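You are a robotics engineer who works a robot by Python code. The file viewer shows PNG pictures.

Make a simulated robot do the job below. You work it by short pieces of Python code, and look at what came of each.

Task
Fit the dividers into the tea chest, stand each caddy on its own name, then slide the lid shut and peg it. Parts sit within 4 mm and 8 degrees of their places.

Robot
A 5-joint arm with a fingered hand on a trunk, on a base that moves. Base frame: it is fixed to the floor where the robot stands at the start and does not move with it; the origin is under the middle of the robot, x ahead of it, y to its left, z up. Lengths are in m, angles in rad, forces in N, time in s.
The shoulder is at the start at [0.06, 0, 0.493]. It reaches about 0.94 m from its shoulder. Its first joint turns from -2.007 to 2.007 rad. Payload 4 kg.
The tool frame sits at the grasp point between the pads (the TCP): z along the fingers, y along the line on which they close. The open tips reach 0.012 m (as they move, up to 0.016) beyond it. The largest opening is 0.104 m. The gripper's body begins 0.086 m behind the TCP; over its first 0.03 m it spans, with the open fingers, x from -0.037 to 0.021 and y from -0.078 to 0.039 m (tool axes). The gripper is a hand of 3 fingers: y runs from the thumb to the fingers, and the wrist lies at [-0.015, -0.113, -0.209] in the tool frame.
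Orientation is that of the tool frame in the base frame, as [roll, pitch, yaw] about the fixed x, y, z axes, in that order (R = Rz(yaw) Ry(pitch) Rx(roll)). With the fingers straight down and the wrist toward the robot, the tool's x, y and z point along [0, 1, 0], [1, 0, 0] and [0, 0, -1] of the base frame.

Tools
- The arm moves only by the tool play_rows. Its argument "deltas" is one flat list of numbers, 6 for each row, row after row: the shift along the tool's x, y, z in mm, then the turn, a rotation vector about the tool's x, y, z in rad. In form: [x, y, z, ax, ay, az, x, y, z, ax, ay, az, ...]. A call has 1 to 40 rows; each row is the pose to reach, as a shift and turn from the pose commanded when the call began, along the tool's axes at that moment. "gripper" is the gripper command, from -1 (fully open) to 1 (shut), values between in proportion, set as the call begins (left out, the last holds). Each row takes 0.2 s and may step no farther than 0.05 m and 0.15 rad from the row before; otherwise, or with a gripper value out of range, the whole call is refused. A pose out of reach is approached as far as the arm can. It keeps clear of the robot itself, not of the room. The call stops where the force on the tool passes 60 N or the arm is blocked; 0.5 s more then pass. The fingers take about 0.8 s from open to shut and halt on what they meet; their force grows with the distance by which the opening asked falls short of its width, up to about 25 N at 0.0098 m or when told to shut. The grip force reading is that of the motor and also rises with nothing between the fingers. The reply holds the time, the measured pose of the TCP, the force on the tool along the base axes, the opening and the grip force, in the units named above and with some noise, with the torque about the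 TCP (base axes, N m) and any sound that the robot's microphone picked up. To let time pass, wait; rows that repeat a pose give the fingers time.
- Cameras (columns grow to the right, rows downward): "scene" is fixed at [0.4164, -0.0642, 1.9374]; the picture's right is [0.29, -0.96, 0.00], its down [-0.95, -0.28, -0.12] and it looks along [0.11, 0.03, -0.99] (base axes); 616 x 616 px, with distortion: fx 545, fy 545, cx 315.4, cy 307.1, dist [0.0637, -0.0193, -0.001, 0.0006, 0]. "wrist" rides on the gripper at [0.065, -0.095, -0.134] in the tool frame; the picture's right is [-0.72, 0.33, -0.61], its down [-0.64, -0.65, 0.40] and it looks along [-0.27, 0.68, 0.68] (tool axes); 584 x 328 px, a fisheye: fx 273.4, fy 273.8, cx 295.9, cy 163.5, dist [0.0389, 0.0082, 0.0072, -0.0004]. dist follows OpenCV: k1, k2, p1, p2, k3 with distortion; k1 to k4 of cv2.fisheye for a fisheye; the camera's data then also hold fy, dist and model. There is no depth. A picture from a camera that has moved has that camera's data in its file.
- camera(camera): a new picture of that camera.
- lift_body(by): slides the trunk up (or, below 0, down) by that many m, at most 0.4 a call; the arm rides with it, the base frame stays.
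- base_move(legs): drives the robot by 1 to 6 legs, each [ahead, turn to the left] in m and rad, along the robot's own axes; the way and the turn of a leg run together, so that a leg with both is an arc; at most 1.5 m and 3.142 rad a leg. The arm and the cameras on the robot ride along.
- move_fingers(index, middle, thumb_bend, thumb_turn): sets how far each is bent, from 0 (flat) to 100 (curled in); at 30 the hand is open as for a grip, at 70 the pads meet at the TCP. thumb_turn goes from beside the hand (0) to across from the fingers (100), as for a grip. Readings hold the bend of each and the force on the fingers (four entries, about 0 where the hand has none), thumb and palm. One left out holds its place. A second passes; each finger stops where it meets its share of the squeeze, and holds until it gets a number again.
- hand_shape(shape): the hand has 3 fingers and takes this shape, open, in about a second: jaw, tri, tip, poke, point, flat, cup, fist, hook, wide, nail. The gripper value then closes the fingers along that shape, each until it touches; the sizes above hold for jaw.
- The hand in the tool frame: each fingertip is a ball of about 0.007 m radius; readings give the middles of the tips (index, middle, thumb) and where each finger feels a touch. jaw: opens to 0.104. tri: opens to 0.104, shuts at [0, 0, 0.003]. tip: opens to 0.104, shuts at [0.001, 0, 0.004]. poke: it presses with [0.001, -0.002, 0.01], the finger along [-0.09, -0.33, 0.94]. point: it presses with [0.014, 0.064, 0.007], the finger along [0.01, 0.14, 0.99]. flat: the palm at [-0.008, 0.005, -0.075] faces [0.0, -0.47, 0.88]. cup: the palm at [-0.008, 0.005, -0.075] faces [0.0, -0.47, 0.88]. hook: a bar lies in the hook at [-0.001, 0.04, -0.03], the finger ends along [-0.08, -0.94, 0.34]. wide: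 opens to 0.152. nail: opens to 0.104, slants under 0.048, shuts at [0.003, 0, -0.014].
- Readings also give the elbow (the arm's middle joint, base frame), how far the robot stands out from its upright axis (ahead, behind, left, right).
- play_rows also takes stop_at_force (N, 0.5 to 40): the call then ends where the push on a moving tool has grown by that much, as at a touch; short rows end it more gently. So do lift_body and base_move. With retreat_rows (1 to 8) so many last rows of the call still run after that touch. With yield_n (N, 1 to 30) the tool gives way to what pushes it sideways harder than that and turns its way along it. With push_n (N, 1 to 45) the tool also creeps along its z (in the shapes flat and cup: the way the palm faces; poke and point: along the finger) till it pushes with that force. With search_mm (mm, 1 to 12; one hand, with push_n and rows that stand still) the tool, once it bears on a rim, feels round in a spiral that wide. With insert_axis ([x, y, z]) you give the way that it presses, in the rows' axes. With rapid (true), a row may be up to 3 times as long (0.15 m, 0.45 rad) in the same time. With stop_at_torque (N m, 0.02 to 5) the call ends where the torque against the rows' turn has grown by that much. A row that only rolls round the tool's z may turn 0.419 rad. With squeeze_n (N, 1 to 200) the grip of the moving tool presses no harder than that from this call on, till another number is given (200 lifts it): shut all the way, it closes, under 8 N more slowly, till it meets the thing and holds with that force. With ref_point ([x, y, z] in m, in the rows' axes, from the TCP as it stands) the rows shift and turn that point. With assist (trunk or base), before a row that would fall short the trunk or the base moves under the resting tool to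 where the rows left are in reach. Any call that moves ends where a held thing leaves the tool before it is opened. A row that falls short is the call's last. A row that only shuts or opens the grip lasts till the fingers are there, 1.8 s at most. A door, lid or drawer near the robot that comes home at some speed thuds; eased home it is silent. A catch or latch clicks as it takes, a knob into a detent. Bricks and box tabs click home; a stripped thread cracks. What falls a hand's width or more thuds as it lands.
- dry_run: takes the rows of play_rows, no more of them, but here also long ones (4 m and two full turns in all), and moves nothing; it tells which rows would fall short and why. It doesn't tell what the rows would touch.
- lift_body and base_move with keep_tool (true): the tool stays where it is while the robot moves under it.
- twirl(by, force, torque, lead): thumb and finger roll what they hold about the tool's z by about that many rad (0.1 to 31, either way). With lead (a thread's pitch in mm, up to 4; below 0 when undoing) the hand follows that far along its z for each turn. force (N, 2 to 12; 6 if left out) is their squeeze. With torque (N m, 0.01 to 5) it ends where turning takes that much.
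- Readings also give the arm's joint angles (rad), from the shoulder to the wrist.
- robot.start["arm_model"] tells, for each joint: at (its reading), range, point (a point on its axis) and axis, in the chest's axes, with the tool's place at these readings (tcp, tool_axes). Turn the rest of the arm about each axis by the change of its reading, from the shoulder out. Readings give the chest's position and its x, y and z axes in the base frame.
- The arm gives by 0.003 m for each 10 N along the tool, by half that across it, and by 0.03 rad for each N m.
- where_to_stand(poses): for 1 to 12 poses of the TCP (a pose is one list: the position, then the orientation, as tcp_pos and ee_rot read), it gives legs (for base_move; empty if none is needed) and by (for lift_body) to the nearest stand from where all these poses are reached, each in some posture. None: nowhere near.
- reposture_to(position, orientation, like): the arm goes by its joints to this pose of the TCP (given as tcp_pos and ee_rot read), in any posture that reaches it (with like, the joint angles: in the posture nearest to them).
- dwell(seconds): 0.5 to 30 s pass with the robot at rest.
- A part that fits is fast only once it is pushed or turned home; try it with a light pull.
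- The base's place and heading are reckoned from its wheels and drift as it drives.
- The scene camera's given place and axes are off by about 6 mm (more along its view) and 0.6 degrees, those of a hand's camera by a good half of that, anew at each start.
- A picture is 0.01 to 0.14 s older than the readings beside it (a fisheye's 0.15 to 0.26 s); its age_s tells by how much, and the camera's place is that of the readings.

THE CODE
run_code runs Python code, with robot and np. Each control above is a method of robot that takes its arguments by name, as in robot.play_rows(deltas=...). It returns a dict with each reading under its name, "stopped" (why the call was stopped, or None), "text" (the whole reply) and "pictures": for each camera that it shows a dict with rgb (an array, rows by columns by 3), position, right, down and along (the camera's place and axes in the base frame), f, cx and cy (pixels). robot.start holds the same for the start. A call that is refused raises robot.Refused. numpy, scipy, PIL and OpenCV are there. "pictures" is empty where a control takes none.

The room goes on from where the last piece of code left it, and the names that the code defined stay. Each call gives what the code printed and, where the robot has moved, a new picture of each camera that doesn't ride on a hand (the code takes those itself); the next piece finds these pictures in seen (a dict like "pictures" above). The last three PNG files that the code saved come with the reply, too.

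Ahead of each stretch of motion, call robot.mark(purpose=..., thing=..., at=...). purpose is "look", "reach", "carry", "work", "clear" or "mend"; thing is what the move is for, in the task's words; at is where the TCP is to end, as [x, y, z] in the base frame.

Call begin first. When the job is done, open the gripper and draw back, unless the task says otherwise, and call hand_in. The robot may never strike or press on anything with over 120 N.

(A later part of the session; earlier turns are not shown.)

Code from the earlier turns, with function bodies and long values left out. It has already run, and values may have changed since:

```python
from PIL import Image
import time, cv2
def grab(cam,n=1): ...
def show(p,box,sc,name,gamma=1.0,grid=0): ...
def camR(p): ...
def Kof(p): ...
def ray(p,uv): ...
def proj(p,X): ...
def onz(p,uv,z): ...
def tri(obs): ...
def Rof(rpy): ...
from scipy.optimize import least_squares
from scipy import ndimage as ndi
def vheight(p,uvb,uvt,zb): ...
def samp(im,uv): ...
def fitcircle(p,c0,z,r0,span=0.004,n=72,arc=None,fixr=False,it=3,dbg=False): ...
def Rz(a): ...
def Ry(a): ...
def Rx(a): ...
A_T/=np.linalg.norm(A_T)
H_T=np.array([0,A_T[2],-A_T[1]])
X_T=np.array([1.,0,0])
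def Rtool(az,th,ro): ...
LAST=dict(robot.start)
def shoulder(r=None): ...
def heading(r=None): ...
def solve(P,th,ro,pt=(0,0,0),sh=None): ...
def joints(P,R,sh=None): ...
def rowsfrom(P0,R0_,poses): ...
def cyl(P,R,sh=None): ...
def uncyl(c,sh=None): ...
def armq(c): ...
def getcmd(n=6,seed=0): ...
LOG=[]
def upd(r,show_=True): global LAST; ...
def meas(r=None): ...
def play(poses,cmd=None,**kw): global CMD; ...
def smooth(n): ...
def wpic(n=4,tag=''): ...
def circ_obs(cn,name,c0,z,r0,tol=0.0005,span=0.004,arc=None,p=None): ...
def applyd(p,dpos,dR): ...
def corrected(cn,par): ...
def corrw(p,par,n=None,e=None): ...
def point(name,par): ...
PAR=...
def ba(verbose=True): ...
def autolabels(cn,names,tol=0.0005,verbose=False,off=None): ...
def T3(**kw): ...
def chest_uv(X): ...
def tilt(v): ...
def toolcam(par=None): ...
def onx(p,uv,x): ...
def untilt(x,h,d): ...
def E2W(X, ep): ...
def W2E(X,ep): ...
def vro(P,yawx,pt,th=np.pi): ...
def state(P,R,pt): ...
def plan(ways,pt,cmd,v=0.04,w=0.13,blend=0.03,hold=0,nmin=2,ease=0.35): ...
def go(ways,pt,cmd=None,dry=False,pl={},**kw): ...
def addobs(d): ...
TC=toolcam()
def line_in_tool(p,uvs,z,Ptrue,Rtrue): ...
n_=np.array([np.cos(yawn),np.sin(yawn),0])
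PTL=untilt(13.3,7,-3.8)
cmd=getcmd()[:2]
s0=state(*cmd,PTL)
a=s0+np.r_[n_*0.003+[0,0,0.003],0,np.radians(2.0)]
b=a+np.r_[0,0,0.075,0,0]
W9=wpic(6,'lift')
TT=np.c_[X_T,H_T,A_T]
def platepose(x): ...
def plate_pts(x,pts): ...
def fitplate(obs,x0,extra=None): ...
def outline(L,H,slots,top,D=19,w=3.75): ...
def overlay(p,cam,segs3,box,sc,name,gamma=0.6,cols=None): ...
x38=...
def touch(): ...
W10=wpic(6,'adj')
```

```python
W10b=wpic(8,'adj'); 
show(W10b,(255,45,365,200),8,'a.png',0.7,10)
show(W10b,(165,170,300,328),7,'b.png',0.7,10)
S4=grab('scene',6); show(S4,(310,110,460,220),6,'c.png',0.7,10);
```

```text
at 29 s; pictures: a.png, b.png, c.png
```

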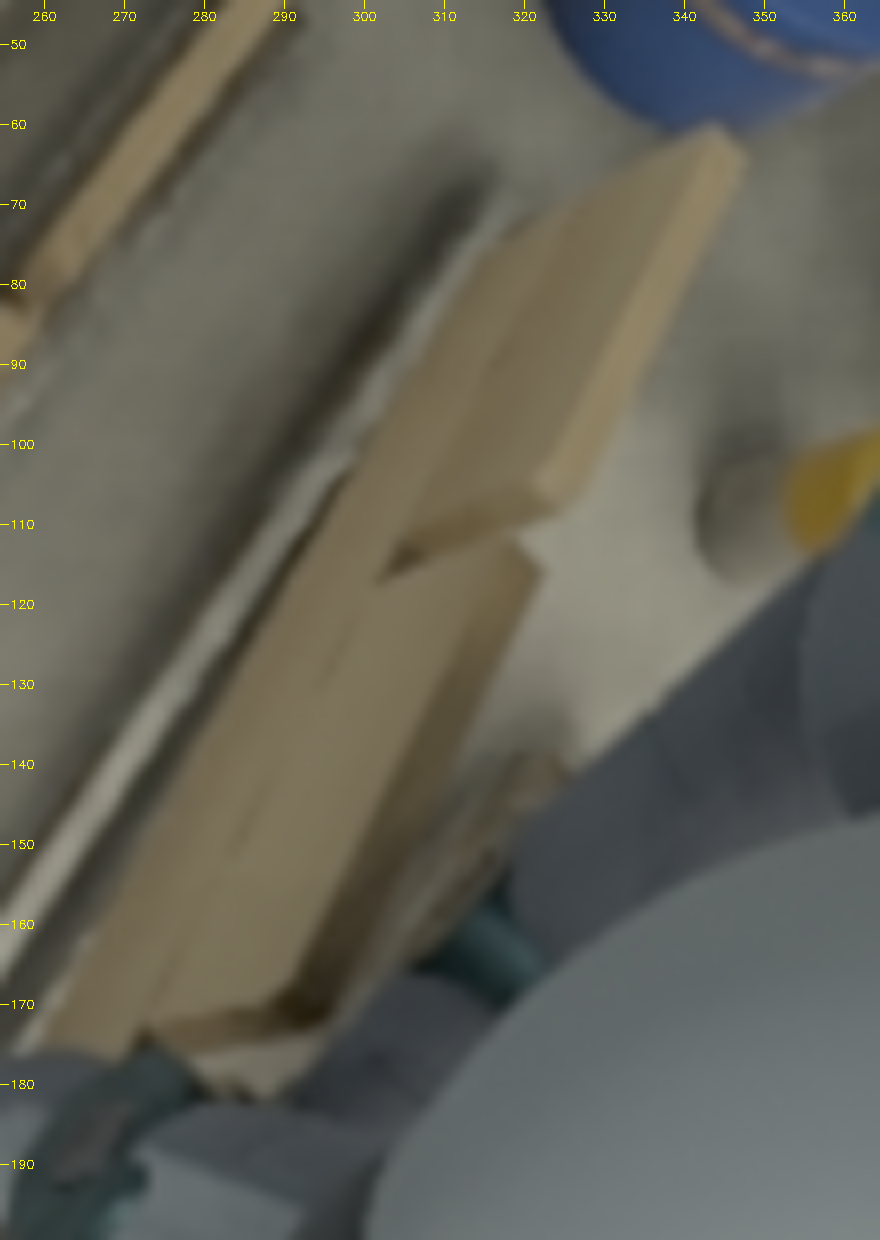

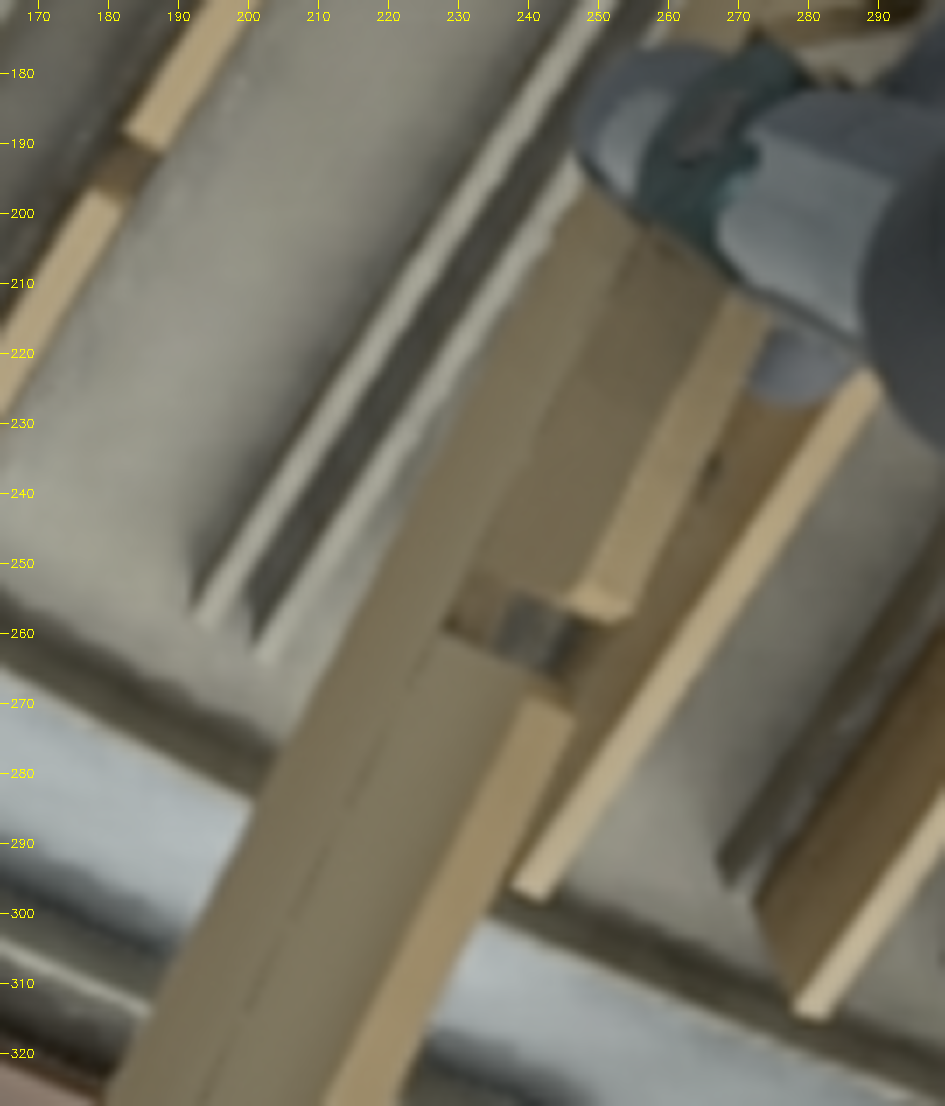

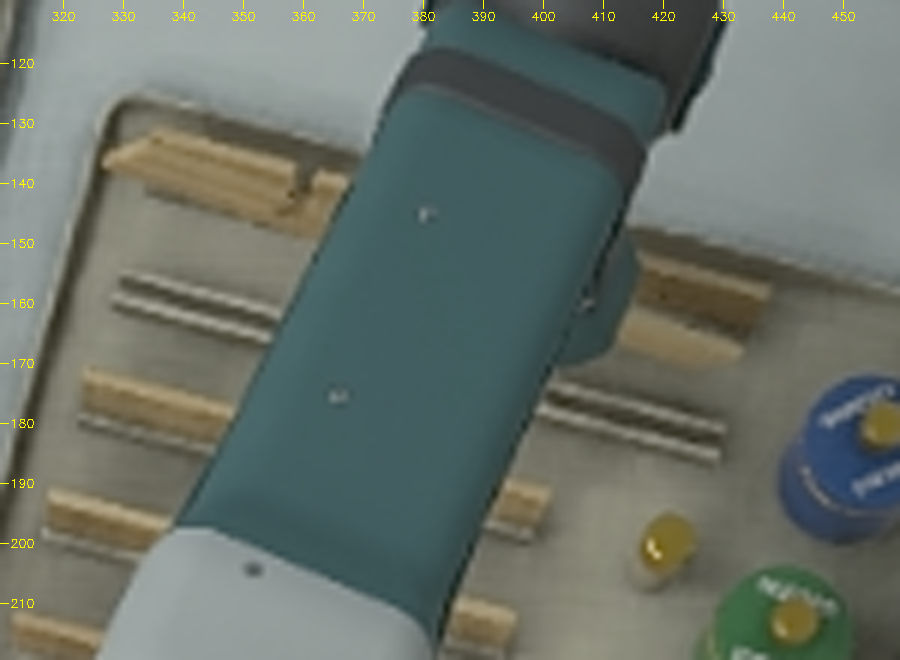

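```python
H,D=38,19
obs=[((2.5,114,0),(343.5,59.5)),((-2.5,114,0),(348.3,64.5)),((2.5,114,H),(315,76.5)),((2.5,53.2,D),(301.5,117.5)),((2.5,53.2,0),(317,111.5)),((-2.5,53.2,0),(322.8,116)),((2.5,60.7,0),(321,104)),((-2.5,60.7,0),(326.5,108)),
 ((2.5,3.7,D),(271.5,173.3)),((2.5,-60.7,D),(227.3,259.5)),((2.5,-60.7,0),(239.5,268.7)),((-2.5,-60.7,0),(246.5,271.8)),((-2.5,-53.2,0),(255,257)),((2.5,-53.2,0),(248,253.5))]
x10=fitplate(obs,[13,20,-11,-0.2,0.3,0.3])
overlay(W10b,TC,[plate_pts(x10,s) for s in outline(114,38,[-57,0,57],True)],(170,40,380,328),4,'a.png')
c,R=platepose(x10); tp=tilt(LAST['fingertips']); print((tp-c*1000)@R,[ (t-c*1000)@R for t in touch() if t is not None])
```

```text
pos [12.9289 22.5022  0.0302] deg [-4.0139  8.9232 20.5156] sd [0.2513 0.2266 0.7569] [0.3241 0.658  0.3971] res [ 0.3  0.3 -0.7 -0.4 -0.2 -0.3 -0.   0.8  0.7 -0.2 -0.3 -0.1  0.5 -0.1 -0.4  0.4  1.1 -0.6 -0.1  0.8  0.5 -2.4  0.7 -1.8 -1.9  1.  -2.   0.7]
[[ -5.5213 -25.2719   1.9887]
 [-13.6714 -14.9402 -51.2239]
 [  9.6875 -15.2046   7.8549]] [array([ -0.6756, -24.3754,   1.3016]), array([  5.4869, -18.0086,  -2.3174])]
at 29 s; pictures: a.png
```

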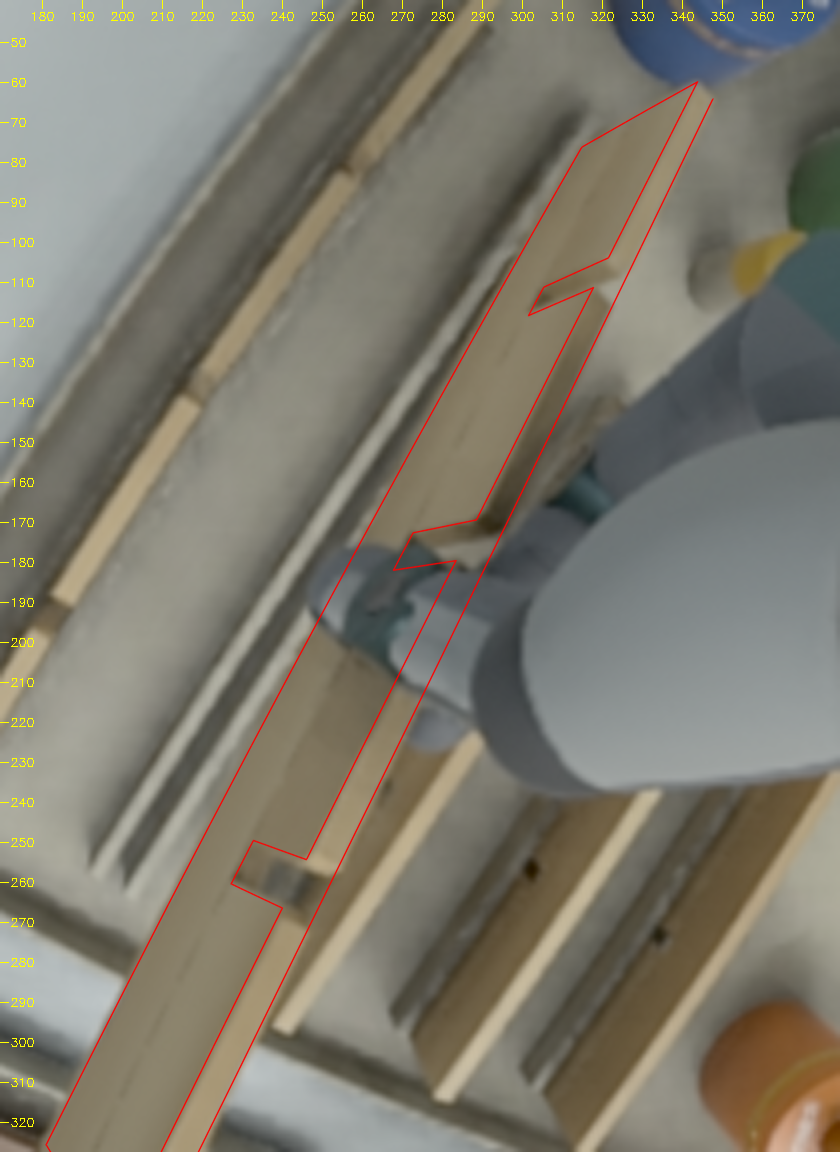

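```python
Pc,Rc=CMD
def camat(P,R): return applyd(TC,P+R@TC['position'],R)
cam=camat(Pc,Rc)
for z in (0.772,0.776):
    print(z,onz(cam,[(192.7,258.2),(201.7,263.5),(248,172),(255,176.5),(290,111),(316,69)],z))
SC=corrected('S',PAR)
for uv,uv2 in [((329.3,155.7),(192.7,258.2)),((328.3,159.2),(201.7,263.5))]:
    print(tri([(SC,uv),(applyd(cam,E2W(cam['position'],1),Rz(PAR['E1'][2])),uv2)]))
B=plate_pts(x10,[(0,114,38),(0,0,38),(0,-114,38),(0,114,0),(0,-114,0),(0,-18,3)])@Rc.T+Pc; print(B)
```

```text
0.772 [[ 0.8741  0.0413  0.772 ]
 [ 0.8636  0.0415  0.772 ]
 [ 0.8755 -0.0605  0.772 ]
 [ 0.8674 -0.0607  0.772 ]
 [ 0.8759 -0.1326  0.772 ]
 [ 0.8796 -0.1852  0.772 ]]
0.776 [[ 0.8747  0.0397  0.776 ]
 [ 0.8644  0.0399  0.776 ]
 [ 0.8761 -0.0605  0.776 ]
 [ 0.8682 -0.0607  0.776 ]
 [ 0.8765 -0.1315  0.776 ]
 [ 0.8801 -0.1833  0.776 ]]
(array([0.8738, 0.0418, 0.7717]), [array([-0.1, -0.1]), array([ 0.2, -0.1])])
(array([0.8641, 0.041 , 0.7748]), [array([0., 0.]), array([-0.1,  0.1])])
[[ 0.8774 -0.1674  0.7956]
 [ 0.8745 -0.0605  0.8351]
 [ 0.8716  0.0464  0.8746]
 [ 0.8715 -0.1806  0.8308]
 [ 0.8656  0.0332  0.9097]
 [ 0.8686 -0.0557  0.8737]]
at 29 s; pictures: none, as the robot has not moved
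```

```python
cmd=getcmd()[:2]; s0=state(*cmd,PTL)
b=s0+np.r_[-0.002,0,-0.014,0,0]
robot.mark(purpose='mend',thing='long divider',at=list(solve(b[:3],b[3],b[4],PTL)[0]))
go([b],PTL,cmd=cmd,pl=dict(v=0.01,hold=1))
print(tilt(LAST['fingertips']),touch())
W11=wpic(6,'adj'); W11['cmd']=CMD
overlay(W11,TC,[plate_pts(x10,s) for s in outline(114,38,[-57,0,57],True)],(170,40,380,328),4.5,'a.png')
```

```text
stop: None | t 29.7 tcp [0.8557, -0.0498, 0.8571] [-2.495, 0.005, -0.095] F [-0.5, 0.2, -0.2] T [0.02, 0.03, -0.01] w 0.0048 gf 13.9
   bend [76.0, 100.0, 81.0, 92.0] ff [13.6, 0.1, 0.0, 0.0, 13.6, 0.0] tips [[0.005, -0.0058, -0.0051], [-0.0085, -0.008, -0.0571], [0.0216, 0.0042, -0.0025]] q [0.129, 1.018, 0.0, 0.93, 0.0, 1.197, 1.538] chest [0.1323, 0.0008, 1.0408]
    {'touch': [[0.0085, -0.006, -0.0046], None, [0.015, -0.0019, -0.0111]], "joints allow a turn about the tool's z of": [0.175, -0.175]}
[[  5.      -1.5628  -7.5636]
 [ -8.5     27.975  -50.4163]
 [ 21.6      4.8588   0.5311]] [array([ 8.5, -2. , -7.3]), None, array([ 15. ,   5.2, -10. ])]
at 30 s; pictures: scene, a.png
```

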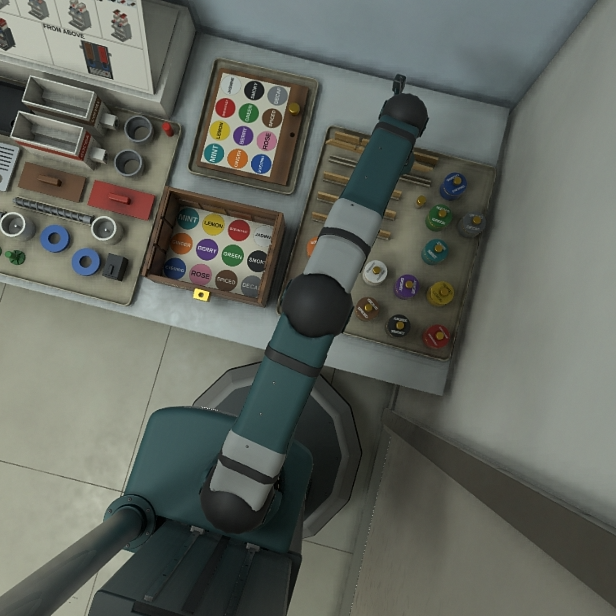

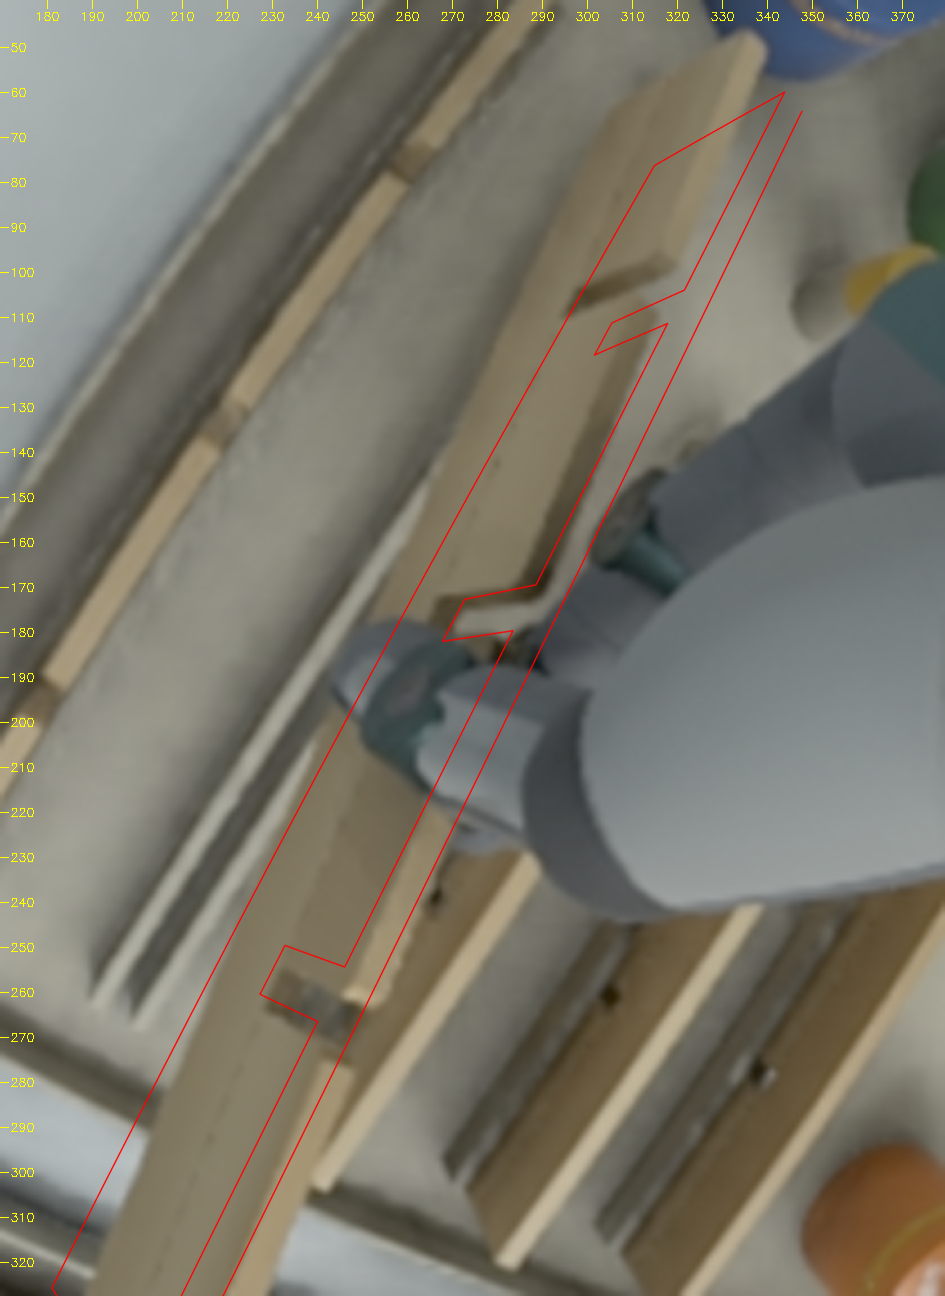

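```python
def edgefit(p,cam_pts,segs,x0,it=6,rng=3.0,mask=None,prior=None,n=14,verbose=True):
    "cam_pts(x,pts)->pixels; segs list of (a,b) model segments"
    x=np.array(x0,float); im=p['rgb']; H_,W_=im.shape[:2]
    P3=np.concatenate([np.linspace(a,b,max(3,int(n*np.linalg.norm(np.subtract(a,b))/60))+2)[1:-1] for a,b in segs])
    D3=np.concatenate([np.tile(np.subtract(b,a)/np.linalg.norm(np.subtract(a,b)),(max(3,int(n*np.linalg.norm(np.subtract(a,b))/60)),1)) for a,b in segs])
    for k in range(it):
        r=rng if k<it-2 else min(rng,2.0)
        uv=cam_pts(x,P3); t=cam_pts(x,P3+0.3*D3)-uv; t/=np.linalg.norm(t,axis=1,keepdims=True); nr=np.c_[-t[:,1],t[:,0]]
        ss=np.arange(-r-1,r+1.01,0.25); S=uv[:,None]+ss[None,:,None]*nr[:,None]
        v=(samp(im,S)+samp(im,S+t[:,None]*0.8)+samp(im,S-t[:,None]*0.8))/3
        g=np.linalg.norm(ndi.gaussian_filter1d(v,2.0,axis=1,order=1),axis=2)*4; g[:,:4]=0; g[:,-4:]=0
        i=np.argmax(g*np.exp(-0.5*(ss/(1.5*r))**2),1); ar=np.arange(len(i)); gm=g[ar,i]
        a_,b_,c_=g[ar,i-1],gm,g[ar,np.minimum(i+1,len(ss)-1)]; off=ss[i]+0.25*np.clip(0.5*(a_-c_)/np.minimum(a_-2*b_+c_,-1e-6),-1,1)
        ok=(gm>2.0)&(i>4)&(i<len(ss)-5)&(uv[:,0]>2)&(uv[:,1]>2)&(uv[:,0]<W_-3)&(uv[:,1]<H_-3)
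        if mask is not None: ok&=~mask(uv)
        tg=uv+off[:,None]*nr; w=np.sqrt(np.minimum(gm,10)/10)[ok]
        def f(y):
            e=((cam_pts(y,P3[ok])-tg[ok])*nr[ok]).sum(1)*w
            return e if prior is None else np.r_[e,prior(y)]
        s=least_squares(f,x,loss='cauchy',f_scale=0.4,x_scale='jac'); x=s.x
    if verbose: print('edgefit n',ok.sum(),'/',len(ok),'med',round(float(np.median(abs(s.fun))),2))
    return x
from matplotlib.path import Path as MPath
```

```text
Traceback (most recent call last):
  File "code37", line 24, in <module>
    from matplotlib.path import Path as MPath
ModuleNotFoundError: No module named 'matplotlib'
at 30 s; pictures: none, as the robot has not moved
```

```python
obs=[((2.5,114,0),(336,46)),((-2.5,114,0),(340.5,50.5)),((2.5,114,H),(305.5,63.5)),((2.5,53.2,D),(294.5,110.5)),((-2.5,53.2,0),(316,109)),((2.5,60.7,0),(314.5,96)),((-2.5,60.7,0),(320,100)),
 ((2.5,3.7,D),(266,172.5)),((2.5,-60.7,D),(228,264)),((2.5,-60.7,0),(241,274.5)),((-2.5,-60.7,0),(248,277.5)),((-2.5,-53.2,0),(256,262))]
x11=fitplate(obs,x10)
def polymask(poly):
    m=np.zeros((328,584),np.uint8); cv2.fillPoly(m,[np.array(poly,np.int32)],1)
    return lambda uv:m[np.clip(uv[:,1].astype(int),0,327),np.clip(uv[:,0].astype(int),0,583)]>0
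HM=polymask([(238,188),(250,172),(275,176),(296,168),(300,150),(315,138),(360,104),(372,92),(584,100),(584,328),(410,328),(400,245),(300,250),(272,234),(255,220)])
def plsegs(L,H,slots,top,D=19,w=3.75):
    s=[((2.5,-L,H),(2.5,L,H)),((2.5,L,0),(2.5,L,H)),((2.5,-L,0),(2.5,-L,H)),((-2.5,L,0),(2.5,L,0)),((-2.5,-L,0),(2.5,-L,0))]
    e=[-L]+([v for q in slots for v in (q-w,q+w)] if top else [])+[L]
    for a,b in zip(e[::2],e[1::2]): s+=[((2.5,a,0),(2.5,b,0)),((-2.5,a,0),(-2.5,b,0))]
    for q in slots:
        for v in (q-w,q+w): s.append(((2.5,v,0),(2.5,v,D)) if top else ((2.5,v,H-D),(2.5,v,H)))
    return s
LS=plsegs(114,38,[-57,0,57],True)
xe=edgefit(W11,lambda x,P:proj(TC,plate_pts(x,P)),LS,x11,mask=HM); print(xe[:3],np.degrees(xe[3:]))
overlay(W11,TC,[plate_pts(xe,s) for s in LS],(170,30,380,328),4,'a.png')
Pc,Rc=CMD
for x in (x11,xe):
    B=plate_pts(x,[(0,114,38),(0,0,38),(0,-114,38),(0,-18,3)])@Rc.T+Pc; print(B,B[:,0]-(0.869+0.0255*(0.041-B[:,1])))
print(onz(camat(Pc,Rc),[(190.5,262),(199.5,267)],0.774))
c,R=platepose(xe); tp=tilt(LAST['fingertips']); print((tp-c*1000)@R,[ (t-c*1000)@R for t in touch() if t is not None])
```

```text
pos [16.2044 20.2608 -5.1183] deg [-8.6839 12.6466 18.0473] sd [0.2548 0.2449 0.746 ] [0.3224 0.6876 0.4144] res [-0.1  0.1 -0.4 -0.2  0.2 -0.4 -0.2  0.7  0.3 -0.1  0.2  0.1 -0.3  0.4  1.5 -0.8 -0.5  1.8  0.1 -0.7  0.6 -1.  -2.3  2. ]
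edgefit n 142 / 191 med 0.16
[15.8248 20.1255 -4.7621] [-8.6086 13.4595 17.8528]
[[ 0.8909 -0.1674  0.7916]
 [ 0.8777 -0.0596  0.8261]
 [ 0.8646  0.0483  0.8605]
 [ 0.8689 -0.0538  0.864 ]] [ 0.0166  0.0062 -0.0043 -0.0025]
[[ 0.8914 -0.1675  0.7918]
 [ 0.8779 -0.0595  0.8258]
 [ 0.8645  0.0485  0.8598]
 [ 0.8686 -0.0536  0.8636]] [ 0.017   0.0063 -0.0044 -0.0028]
[[0.8749 0.0392 0.774 ]
 [0.8653 0.0392 0.774 ]]
[[ -6.5996 -23.3209   2.8255]
 [-13.9065 -11.4903 -49.1142]
 [  6.5437 -11.3963  11.0339]] [array([ -3.2318, -22.9036,   3.8226]), array([  2.5988, -15.6247,   0.0276])]
at 30 s; pictures: a.png
```

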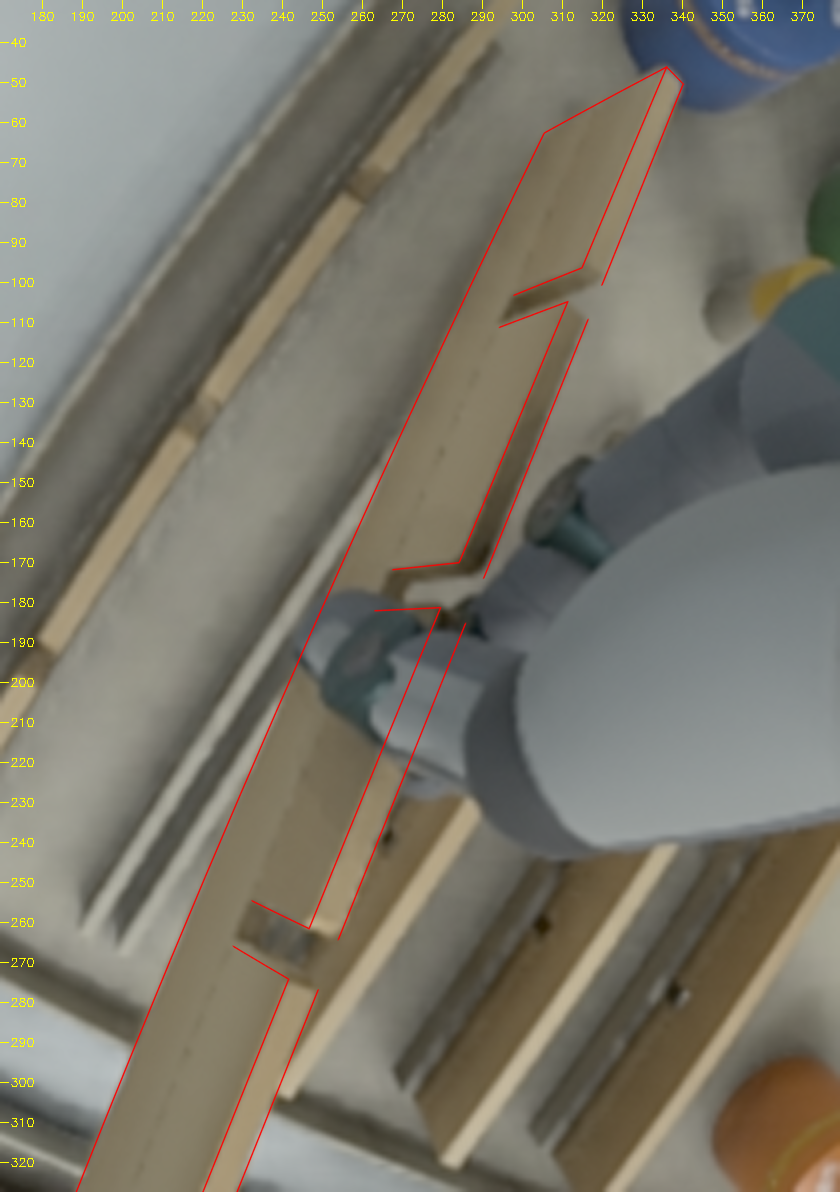

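```python
def vpose_to(cmd,pt,target,dyaw):
    "a-vertical: move tool point pt to target, turning by dyaw about z"
    yx=np.arctan2(cmd[1][1,0],cmd[1][0,0])+dyaw; return np.r_[target,np.pi,vro(target,yx,pt)]
cmd=CMD
pt=plate_pts(xe,[(0,0,38)])[0]; B=plate_pts(xe,[(0,114,38),(0,0,38),(0,-114,38)])@Rc.T+Pc
dy=np.arctan(0.0255)-np.arctan2(B[0,0]-B[2,0],B[2,1]-B[0,1]); print(np.degrees(dy))
tg=np.array([0.8698+0.0255*(0.041-B[1,1]),B[1,1],B[1,2]-0.012])
w=vpose_to(cmd,pt,tg,dy)
go([w],pt,cmd=cmd,pl=dict(v=0.01,hold=1))
print(tilt(LAST['fingertips']),touch())
W12=wpic(6,'adj'); W12['cmd']=CMD
x12=edgefit(W12,lambda x,P:proj(TC,plate_pts(x,P)),LS,xe,mask=HM,rng=5,it=10); print(x12[:3],np.degrees(x12[3:]))
overlay(W12,TC,[plate_pts(x12,s) for s in LS],(170,30,380,328),4,'a.png')
Pc,Rc=CMD
B=plate_pts(x12,[(0,114,38),(0,0,38),(0,-114,38),(0,-18,3)])@Rc.T+Pc; print(B,B[:,0]-(0.869+0.0255*(0.041-B[:,1])))
```

```text
-5.643256816526392
stop: None | t 30.7 tcp [0.8512, -0.0479, 0.8432] [-2.495, 0.001, -0.198] F [-0.2, -0.8, -0.1] T [0.03, 0.0, 0.02] w 0.0047 gf 13.8
   bend [76.0, 100.0, 82.0, 92.0] ff [13.6, 0.0, 0.0, 0.0, 13.6, 0.0] tips [[0.005, -0.0058, -0.0051], [-0.0085, -0.008, -0.0571], [0.0216, 0.0042, -0.0025]] q [0.126, 0.998, 0.0, 1.005, 0.0, 1.138, 1.642] chest [0.1325, 0.0008, 1.0408]
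    {'touch': [[0.0093, -0.0059, -0.0052], None, [0.0151, -0.0019, -0.0108]], "joints allow a turn about the tool's z of": [0.0, -0.175]}
[[  5.      -1.5628  -7.5636]
 [ -8.5     27.975  -50.4163]
 [ 21.6      4.8588   0.5311]] [array([ 9.3, -1.6, -7.7]), None, array([15.1,  5. , -9.8])]
edgefit n 144 / 191 med 0.3
[15.1215 19.954  -2.5018] [-7.2004 19.4172 17.4323]
[[ 0.8789 -0.1693  0.7803]
 [ 0.8756 -0.06    0.8125]
 [ 0.8723  0.0493  0.8447]
 [ 0.8632 -0.0523  0.8491]] [ 0.0045  0.004   0.0035 -0.0082]
at 31 s; pictures: scene, a.png
```

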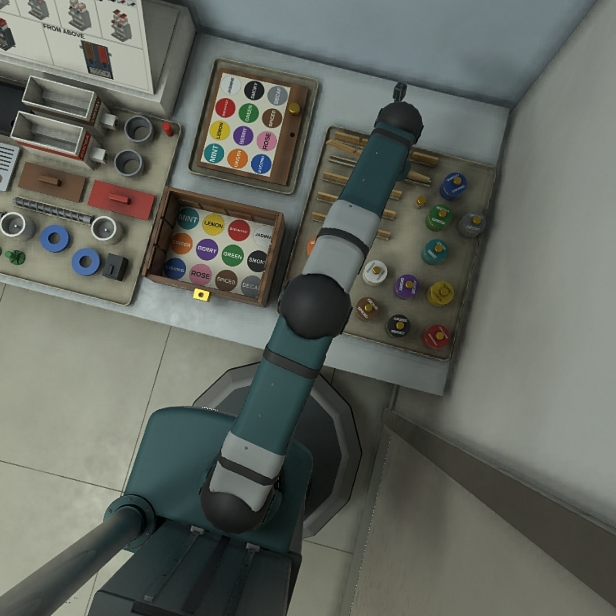

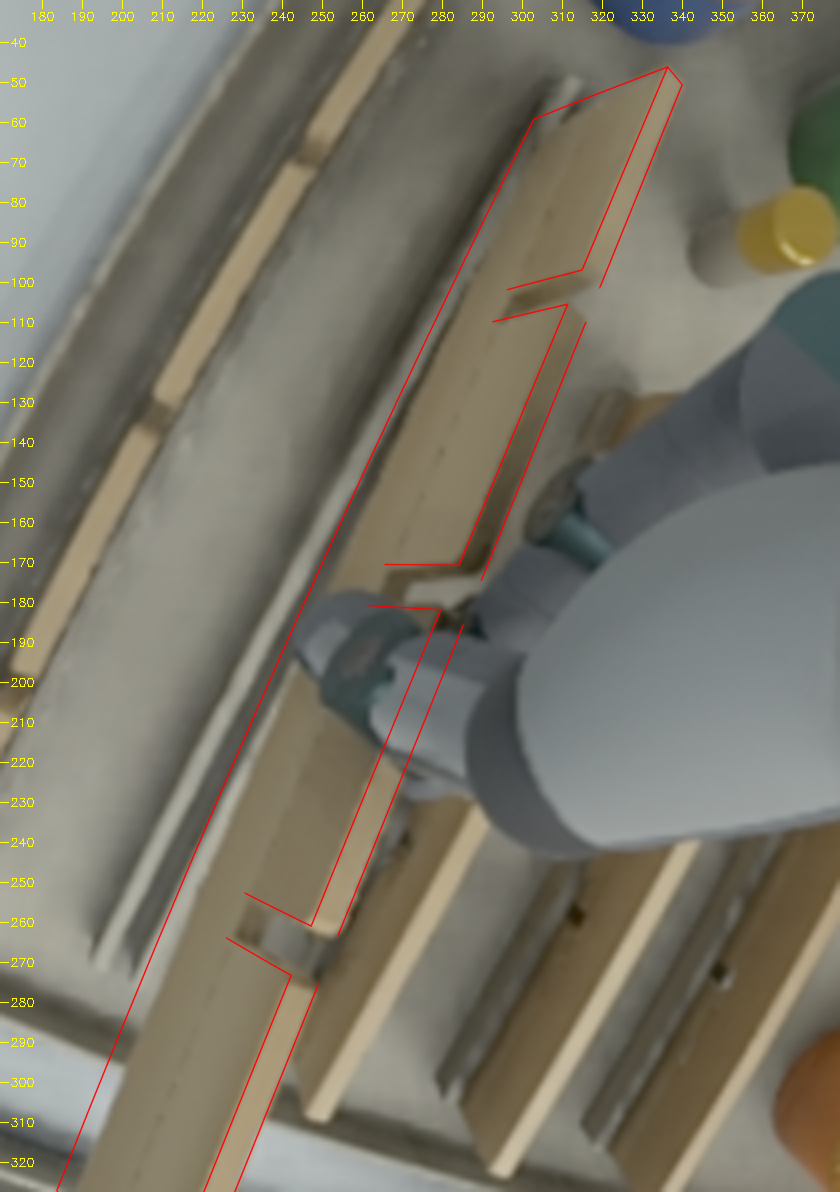

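```python
x12=edgefit(W12,lambda x,P:proj(TC,plate_pts(x,P)),LS,xe,mask=HM,rng=1.5,it=4); print(x12[:3],np.degrees(x12[3:]))
rl=onz(camat(Pc,Rc),[(193.5,271),(202.5,275.5),(312.5,49.5)],0.774); print(rl)
x0r=rl[:2,0].mean()-0.0255*(0.041-rl[:2,1].mean()); print(x0r)
piv=np.array([0,-18,3.]); pivT=plate_pts(x12,[piv])[0]
def withpitch(x,pitch,tl=None):
    y=np.array(x); y[5]=pitch
    if tl is not None: y[4]=tl
    y[:3]+=tilt(pivT-plate_pts(y,[piv])[0])[0]; return y
ways=[]; Pv=Pc+Rc@pivT; ZF=0.765
for pit,tl in [(17.8,13.5),(13,13),(8,12),(3,9),(0,6)]:
    y=withpitch(x12,np.radians(pit),np.radians(tl)); Bt=plate_pts(y,[(0,114,38),(0,-114,38)]); B=Bt@Rc.T+Pc
    dy=np.arctan(0.0255)-np.arctan2(B[0,0]-B[1,0],B[1,1]-B[0,1]); B2=(B-Pv)@Rz(dy).T+Pv
    tg=Pv+np.array([x0r+0.0255*(0.041-B2[0,1])-B2[0,0],-0.002*(1-pit/17.8),ZF-B2[0,2]])
    ways.append(vpose_to(CMD,pivT,tg,dy)); print(ways[-1],np.degrees(dy))
robot.mark(purpose='mend',thing='long divider',at=list(solve(ways[-1][:3],*ways[-1][3:],pivT)[0]))
go(ways,pivT,cmd=CMD,pl=dict(v=0.006,hold=1,blend=0.003,ease=0.8),stop_at_force=5)
print(tilt(LAST['fingertips']),touch())
W13=wpic(6,'back'); W13['cmd']=getcmd()[:2]
show(W13,(150,10,420,328),4,'a.png',0.6,10);
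```

```text
edgefit n 143 / 191 med 0.17
[15.7944 20.0444 -4.6772] [-8.7344 13.5063 17.6065]
[[ 0.8746  0.0406  0.774 ]
 [ 0.8655  0.0412  0.774 ]
 [ 0.8774 -0.1865  0.774 ]]
0.870062567967635
[ 0.8639 -0.0526  0.8366  3.1416  1.6475] -0.12781139977255018
[ 0.8644 -0.0531  0.8272  3.1416  1.6228] 1.1856256191092625
[ 0.8651 -0.0537  0.8169  3.1416  1.5984] 2.484845036863201
[ 0.867  -0.0542  0.8063  3.1416  1.576 ] 3.688833991863212
[ 0.8688 -0.0546  0.7998  3.1416  1.5673] 4.158556208087261
stop: None | t 33.2 tcp [0.8571, -0.0521, 0.793] [-2.495, 0.0, -0.133] F [-0.4, 1.8, 2.4] T [-0.08, 0.0, -0.01] w 0.0076 gf 15.0
   bend [78.0, 100.0, 83.0, 94.0] ff [14.0, 0.0, 0.0, 0.1, 14.5, 0.1] tips [[0.0049, -0.0097, -0.008], [-0.0085, -0.008, -0.0571], [0.0227, 0.0013, -0.0021]] q [0.133, 1.1, 0.0, 0.958, 0.0, 1.082, 1.571] chest [0.1321, 0.0009, 1.0409]
    {'touch': [[0.0121, 0.0054, -0.0162], None, [0.0147, -0.0039, -0.0101]], "joints allow a turn about the tool's z of": [0.175, -0.175]}
[[  4.9     -2.9321 -12.2267]
 [ -8.5     27.975  -50.4163]
 [ 22.7      2.302   -0.8948]] [array([12.1, 14.1, -9.7]), None, array([ 14.7,   3. , -10.4])]
at 33 s; pictures: scene, a.png
```

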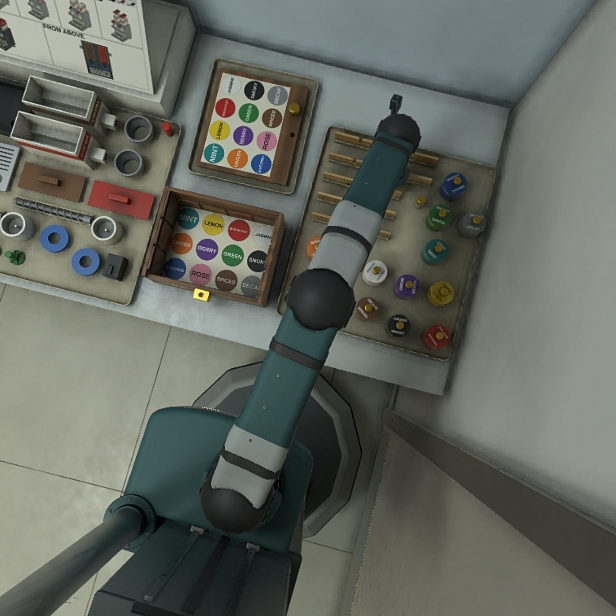

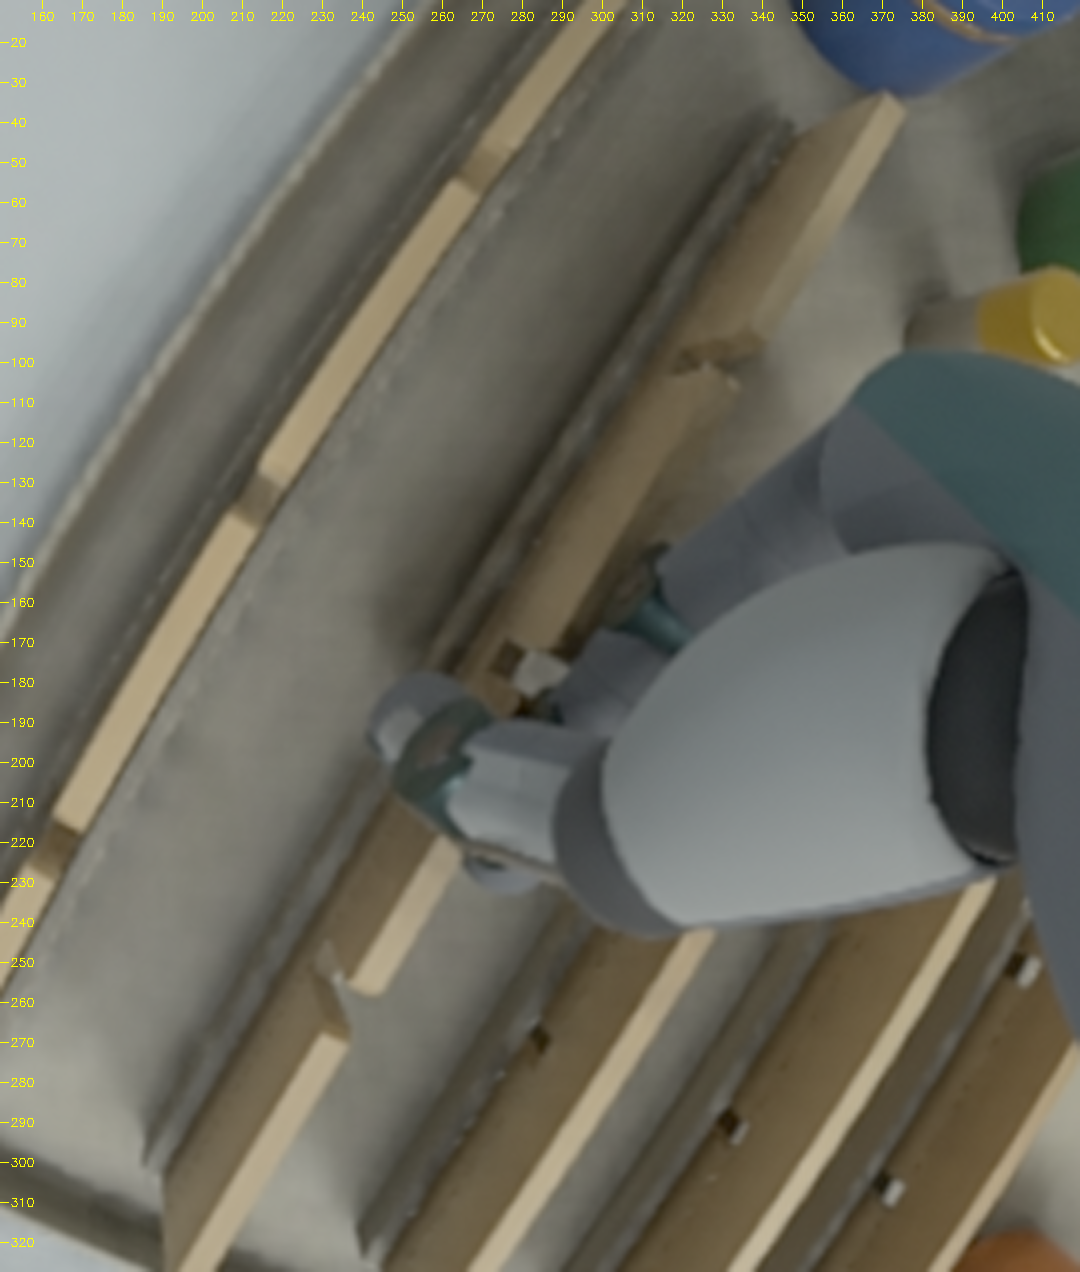

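```python
upd(robot.move_fingers(thumb_bend=76,thumb_turn=67)); print(tilt(LAST['fingertips']),touch())
upd(robot.move_fingers(index=100,middle=76)); print(tilt(LAST['fingertips']),touch())
W14=wpic(6,'open'); W14['cmd']=getcmd()[:2]
x14=edgefit(W14,lambda x,P:proj(TC,plate_pts(x,P)),LS,[14,19,-10.5,np.radians(-8.5),0.05,0],mask=HM,rng=3,it=8); print(x14[:3],np.degrees(x14[3:]))
overlay(W14,TC,[plate_pts(x14,s) for s in LS],(170,20,400,328),4,'a.png')
```

```text
stop: None | t 34.5 tcp [0.8557, -0.0519, 0.7938] [-2.497, 0.001, -0.123] F [-0.3, -0.2, 0.5] T [-0.01, 0.01, 0.03] w 0.0191 gf 0.0
   bend [75.0, 100.0, 79.0, 76.0] ff [0.2, 0.0, 0.0, 0.0, 0.0, 0.1] tips [[0.0066, -0.0046, -0.0024], [-0.0085, -0.008, -0.0571], [0.0382, 0.001, -0.0057]] q [0.133, 1.101, 0.0, 0.958, 0.0, 1.082, 1.562] chest [0.1322, 0.0008, 1.0408]
    {'mean force': [-0.11, 0.12, 0.65]}
[[  6.6     -2.2293  -4.6851]
 [ -8.5     27.975  -50.4163]
 [ 38.2      4.229   -3.9504]] []
stop: None | t 35.7 tcp [0.8557, -0.0519, 0.7938] [-2.497, 0.001, -0.123] F [0.1, 0.4, -0.2] T [0.01, 0.01, 0.02] w 0.026 gf 0.1
   bend [82.0, 86.0, 81.0, 78.0] ff [0.1, 0.1, 0.0, 0.0, 0.0, 0.1] tips [[0.0038, -0.0163, -0.0187], [-0.0082, -0.0083, -0.032], [0.0383, 0.0016, -0.0061]] q [0.133, 1.101, 0.0, 0.958, 0.0, 1.082, 1.562] chest [0.1322, 0.0008, 1.0408]
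    {'mean force': [-0.05, 0.24, 0.09]}
[[  3.8     -1.7636 -24.7441]
 [ -8.2     12.6297 -30.5513]
 [ 38.3      4.9489  -3.9087]] []
edgefit n 113 / 191 med 0.24
[10.22   17.5028 -4.6085] [-9.1669  5.4189 -2.2277]
at 36 s; pictures: scene, a.png
```

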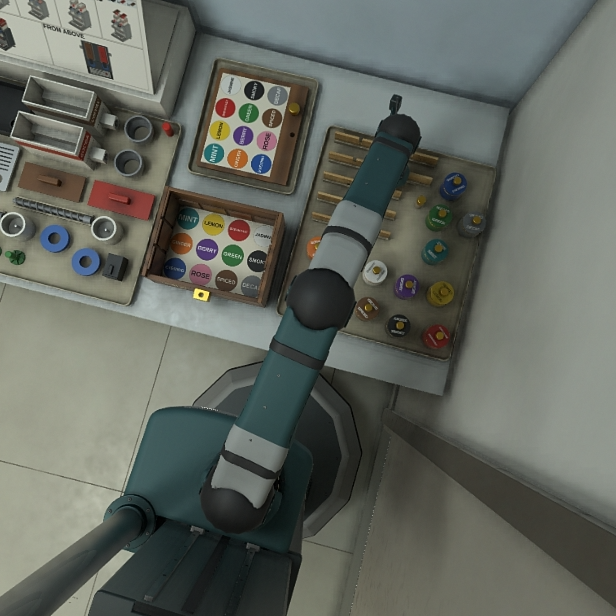

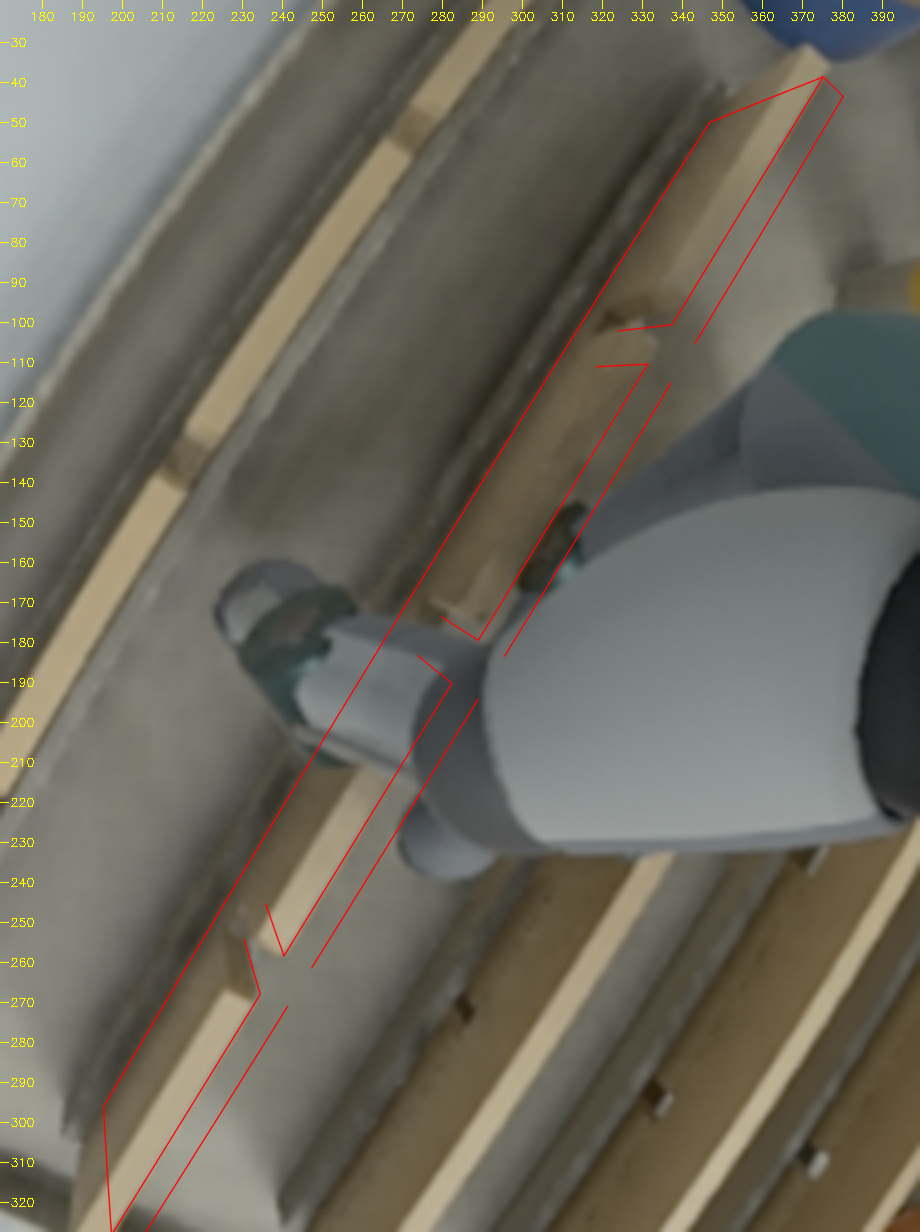

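```python
cmd=W14['cmd']; Pc,Rc=cmd
X=onz(camat(Pc,Rc),[(374,33.5),(226.8,268.7)],0.8032); print(X,X[:,0]-(0.869+0.0255*(0.041-X[:,1])))
PTM=untilt(-3,5,-3)
yawn=np.arctan(0.0245); n_=np.array([np.cos(yawn),np.sin(yawn),0]); t_=np.array([-n_[1],n_[0],0])
cen=X[0]+t_*0.114; print(cen)
gp=cen+t_*0.014; gp[2]=0.8032-0.009
s0=state(*cmd,PTM); hov=gp+[0,0,0.028]-n_*0.002
robot.mark(purpose='mend',thing='long divider',at=list(solve(gp,np.pi,vro(gp,yawn,PTM),PTM)[0]))
go([s0+[0,0,0.022,0,0],[*hov,np.pi,vro(hov,yawn,PTM)]],PTM,cmd=cmd,pl=dict(v=0.01,blend=0.008))
print(tilt(LAST['fingertips']))
upd(robot.move_fingers(thumb_bend=76,thumb_turn=85)); print(tilt(LAST['fingertips']),touch())
W15=wpic(6,'open'); W15['cmd']=CMD
show(W15,(170,20,400,328),4,'a.png',0.6,10);
```

```text
[[ 0.8732 -0.185   0.8032]
 [ 0.8713 -0.0094  0.8032]] [-0.0015  0.001 ]
[ 0.8704 -0.0711  0.8032]
stop: None | t 37.4 tcp [0.8699, -0.052, 0.8194] [-2.496, 0.0, 0.023] F [-0.3, -0.3, -0.5] T [0.05, -0.01, 0.0] w 0.0384 gf 0.1
   bend [92.0, 76.0, 81.0, 73.0] ff [0.1, 0.0, 0.1, 0.0, 0.0, 0.0] tips [[0.0039, -0.016, -0.0443], [-0.0096, -0.0049, -0.0077], [0.0384, 0.0031, -0.0075]] q [0.133, 1.15, 0.0, 0.787, 0.0, 1.204, 1.414] chest [0.1321, 0.0008, 1.0408]
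    {"joints allow a turn about the tool's z of": [0.175, 0.0]}
[[  3.9     13.8827 -45.0085]
 [ -9.6      0.7207  -9.0984]
 [ 38.4      6.9894  -4.1241]]
stop: None | t 38.7 tcp [0.87, -0.0519, 0.8193] [-2.494, -0.001, 0.021] F [1.1, -0.2, -0.4] T [0.0, -0.03, -0.02] w 0.0403 gf 0.1
   bend [100.0, 76.0, 81.0, 86.0] ff [0.0, 0.0, 0.0, 0.0, 0.0, 0.0] tips [[0.0048, -0.0057, -0.0576], [-0.0096, -0.0049, -0.0077], [0.0193, 0.0052, -0.0043]] q [0.133, 1.148, 0.0, 0.789, 0.0, 1.204, 1.414] chest [0.1322, 0.0008, 1.0408]
    {'mean force': [-0.02, 0.05, 0.06]}
[[  4.8     30.1128 -49.4315]
 [ -9.6      0.7207  -9.0984]
 [ 19.3      6.7407  -0.3046]] []
at 39 s; pictures: scene, a.png
```

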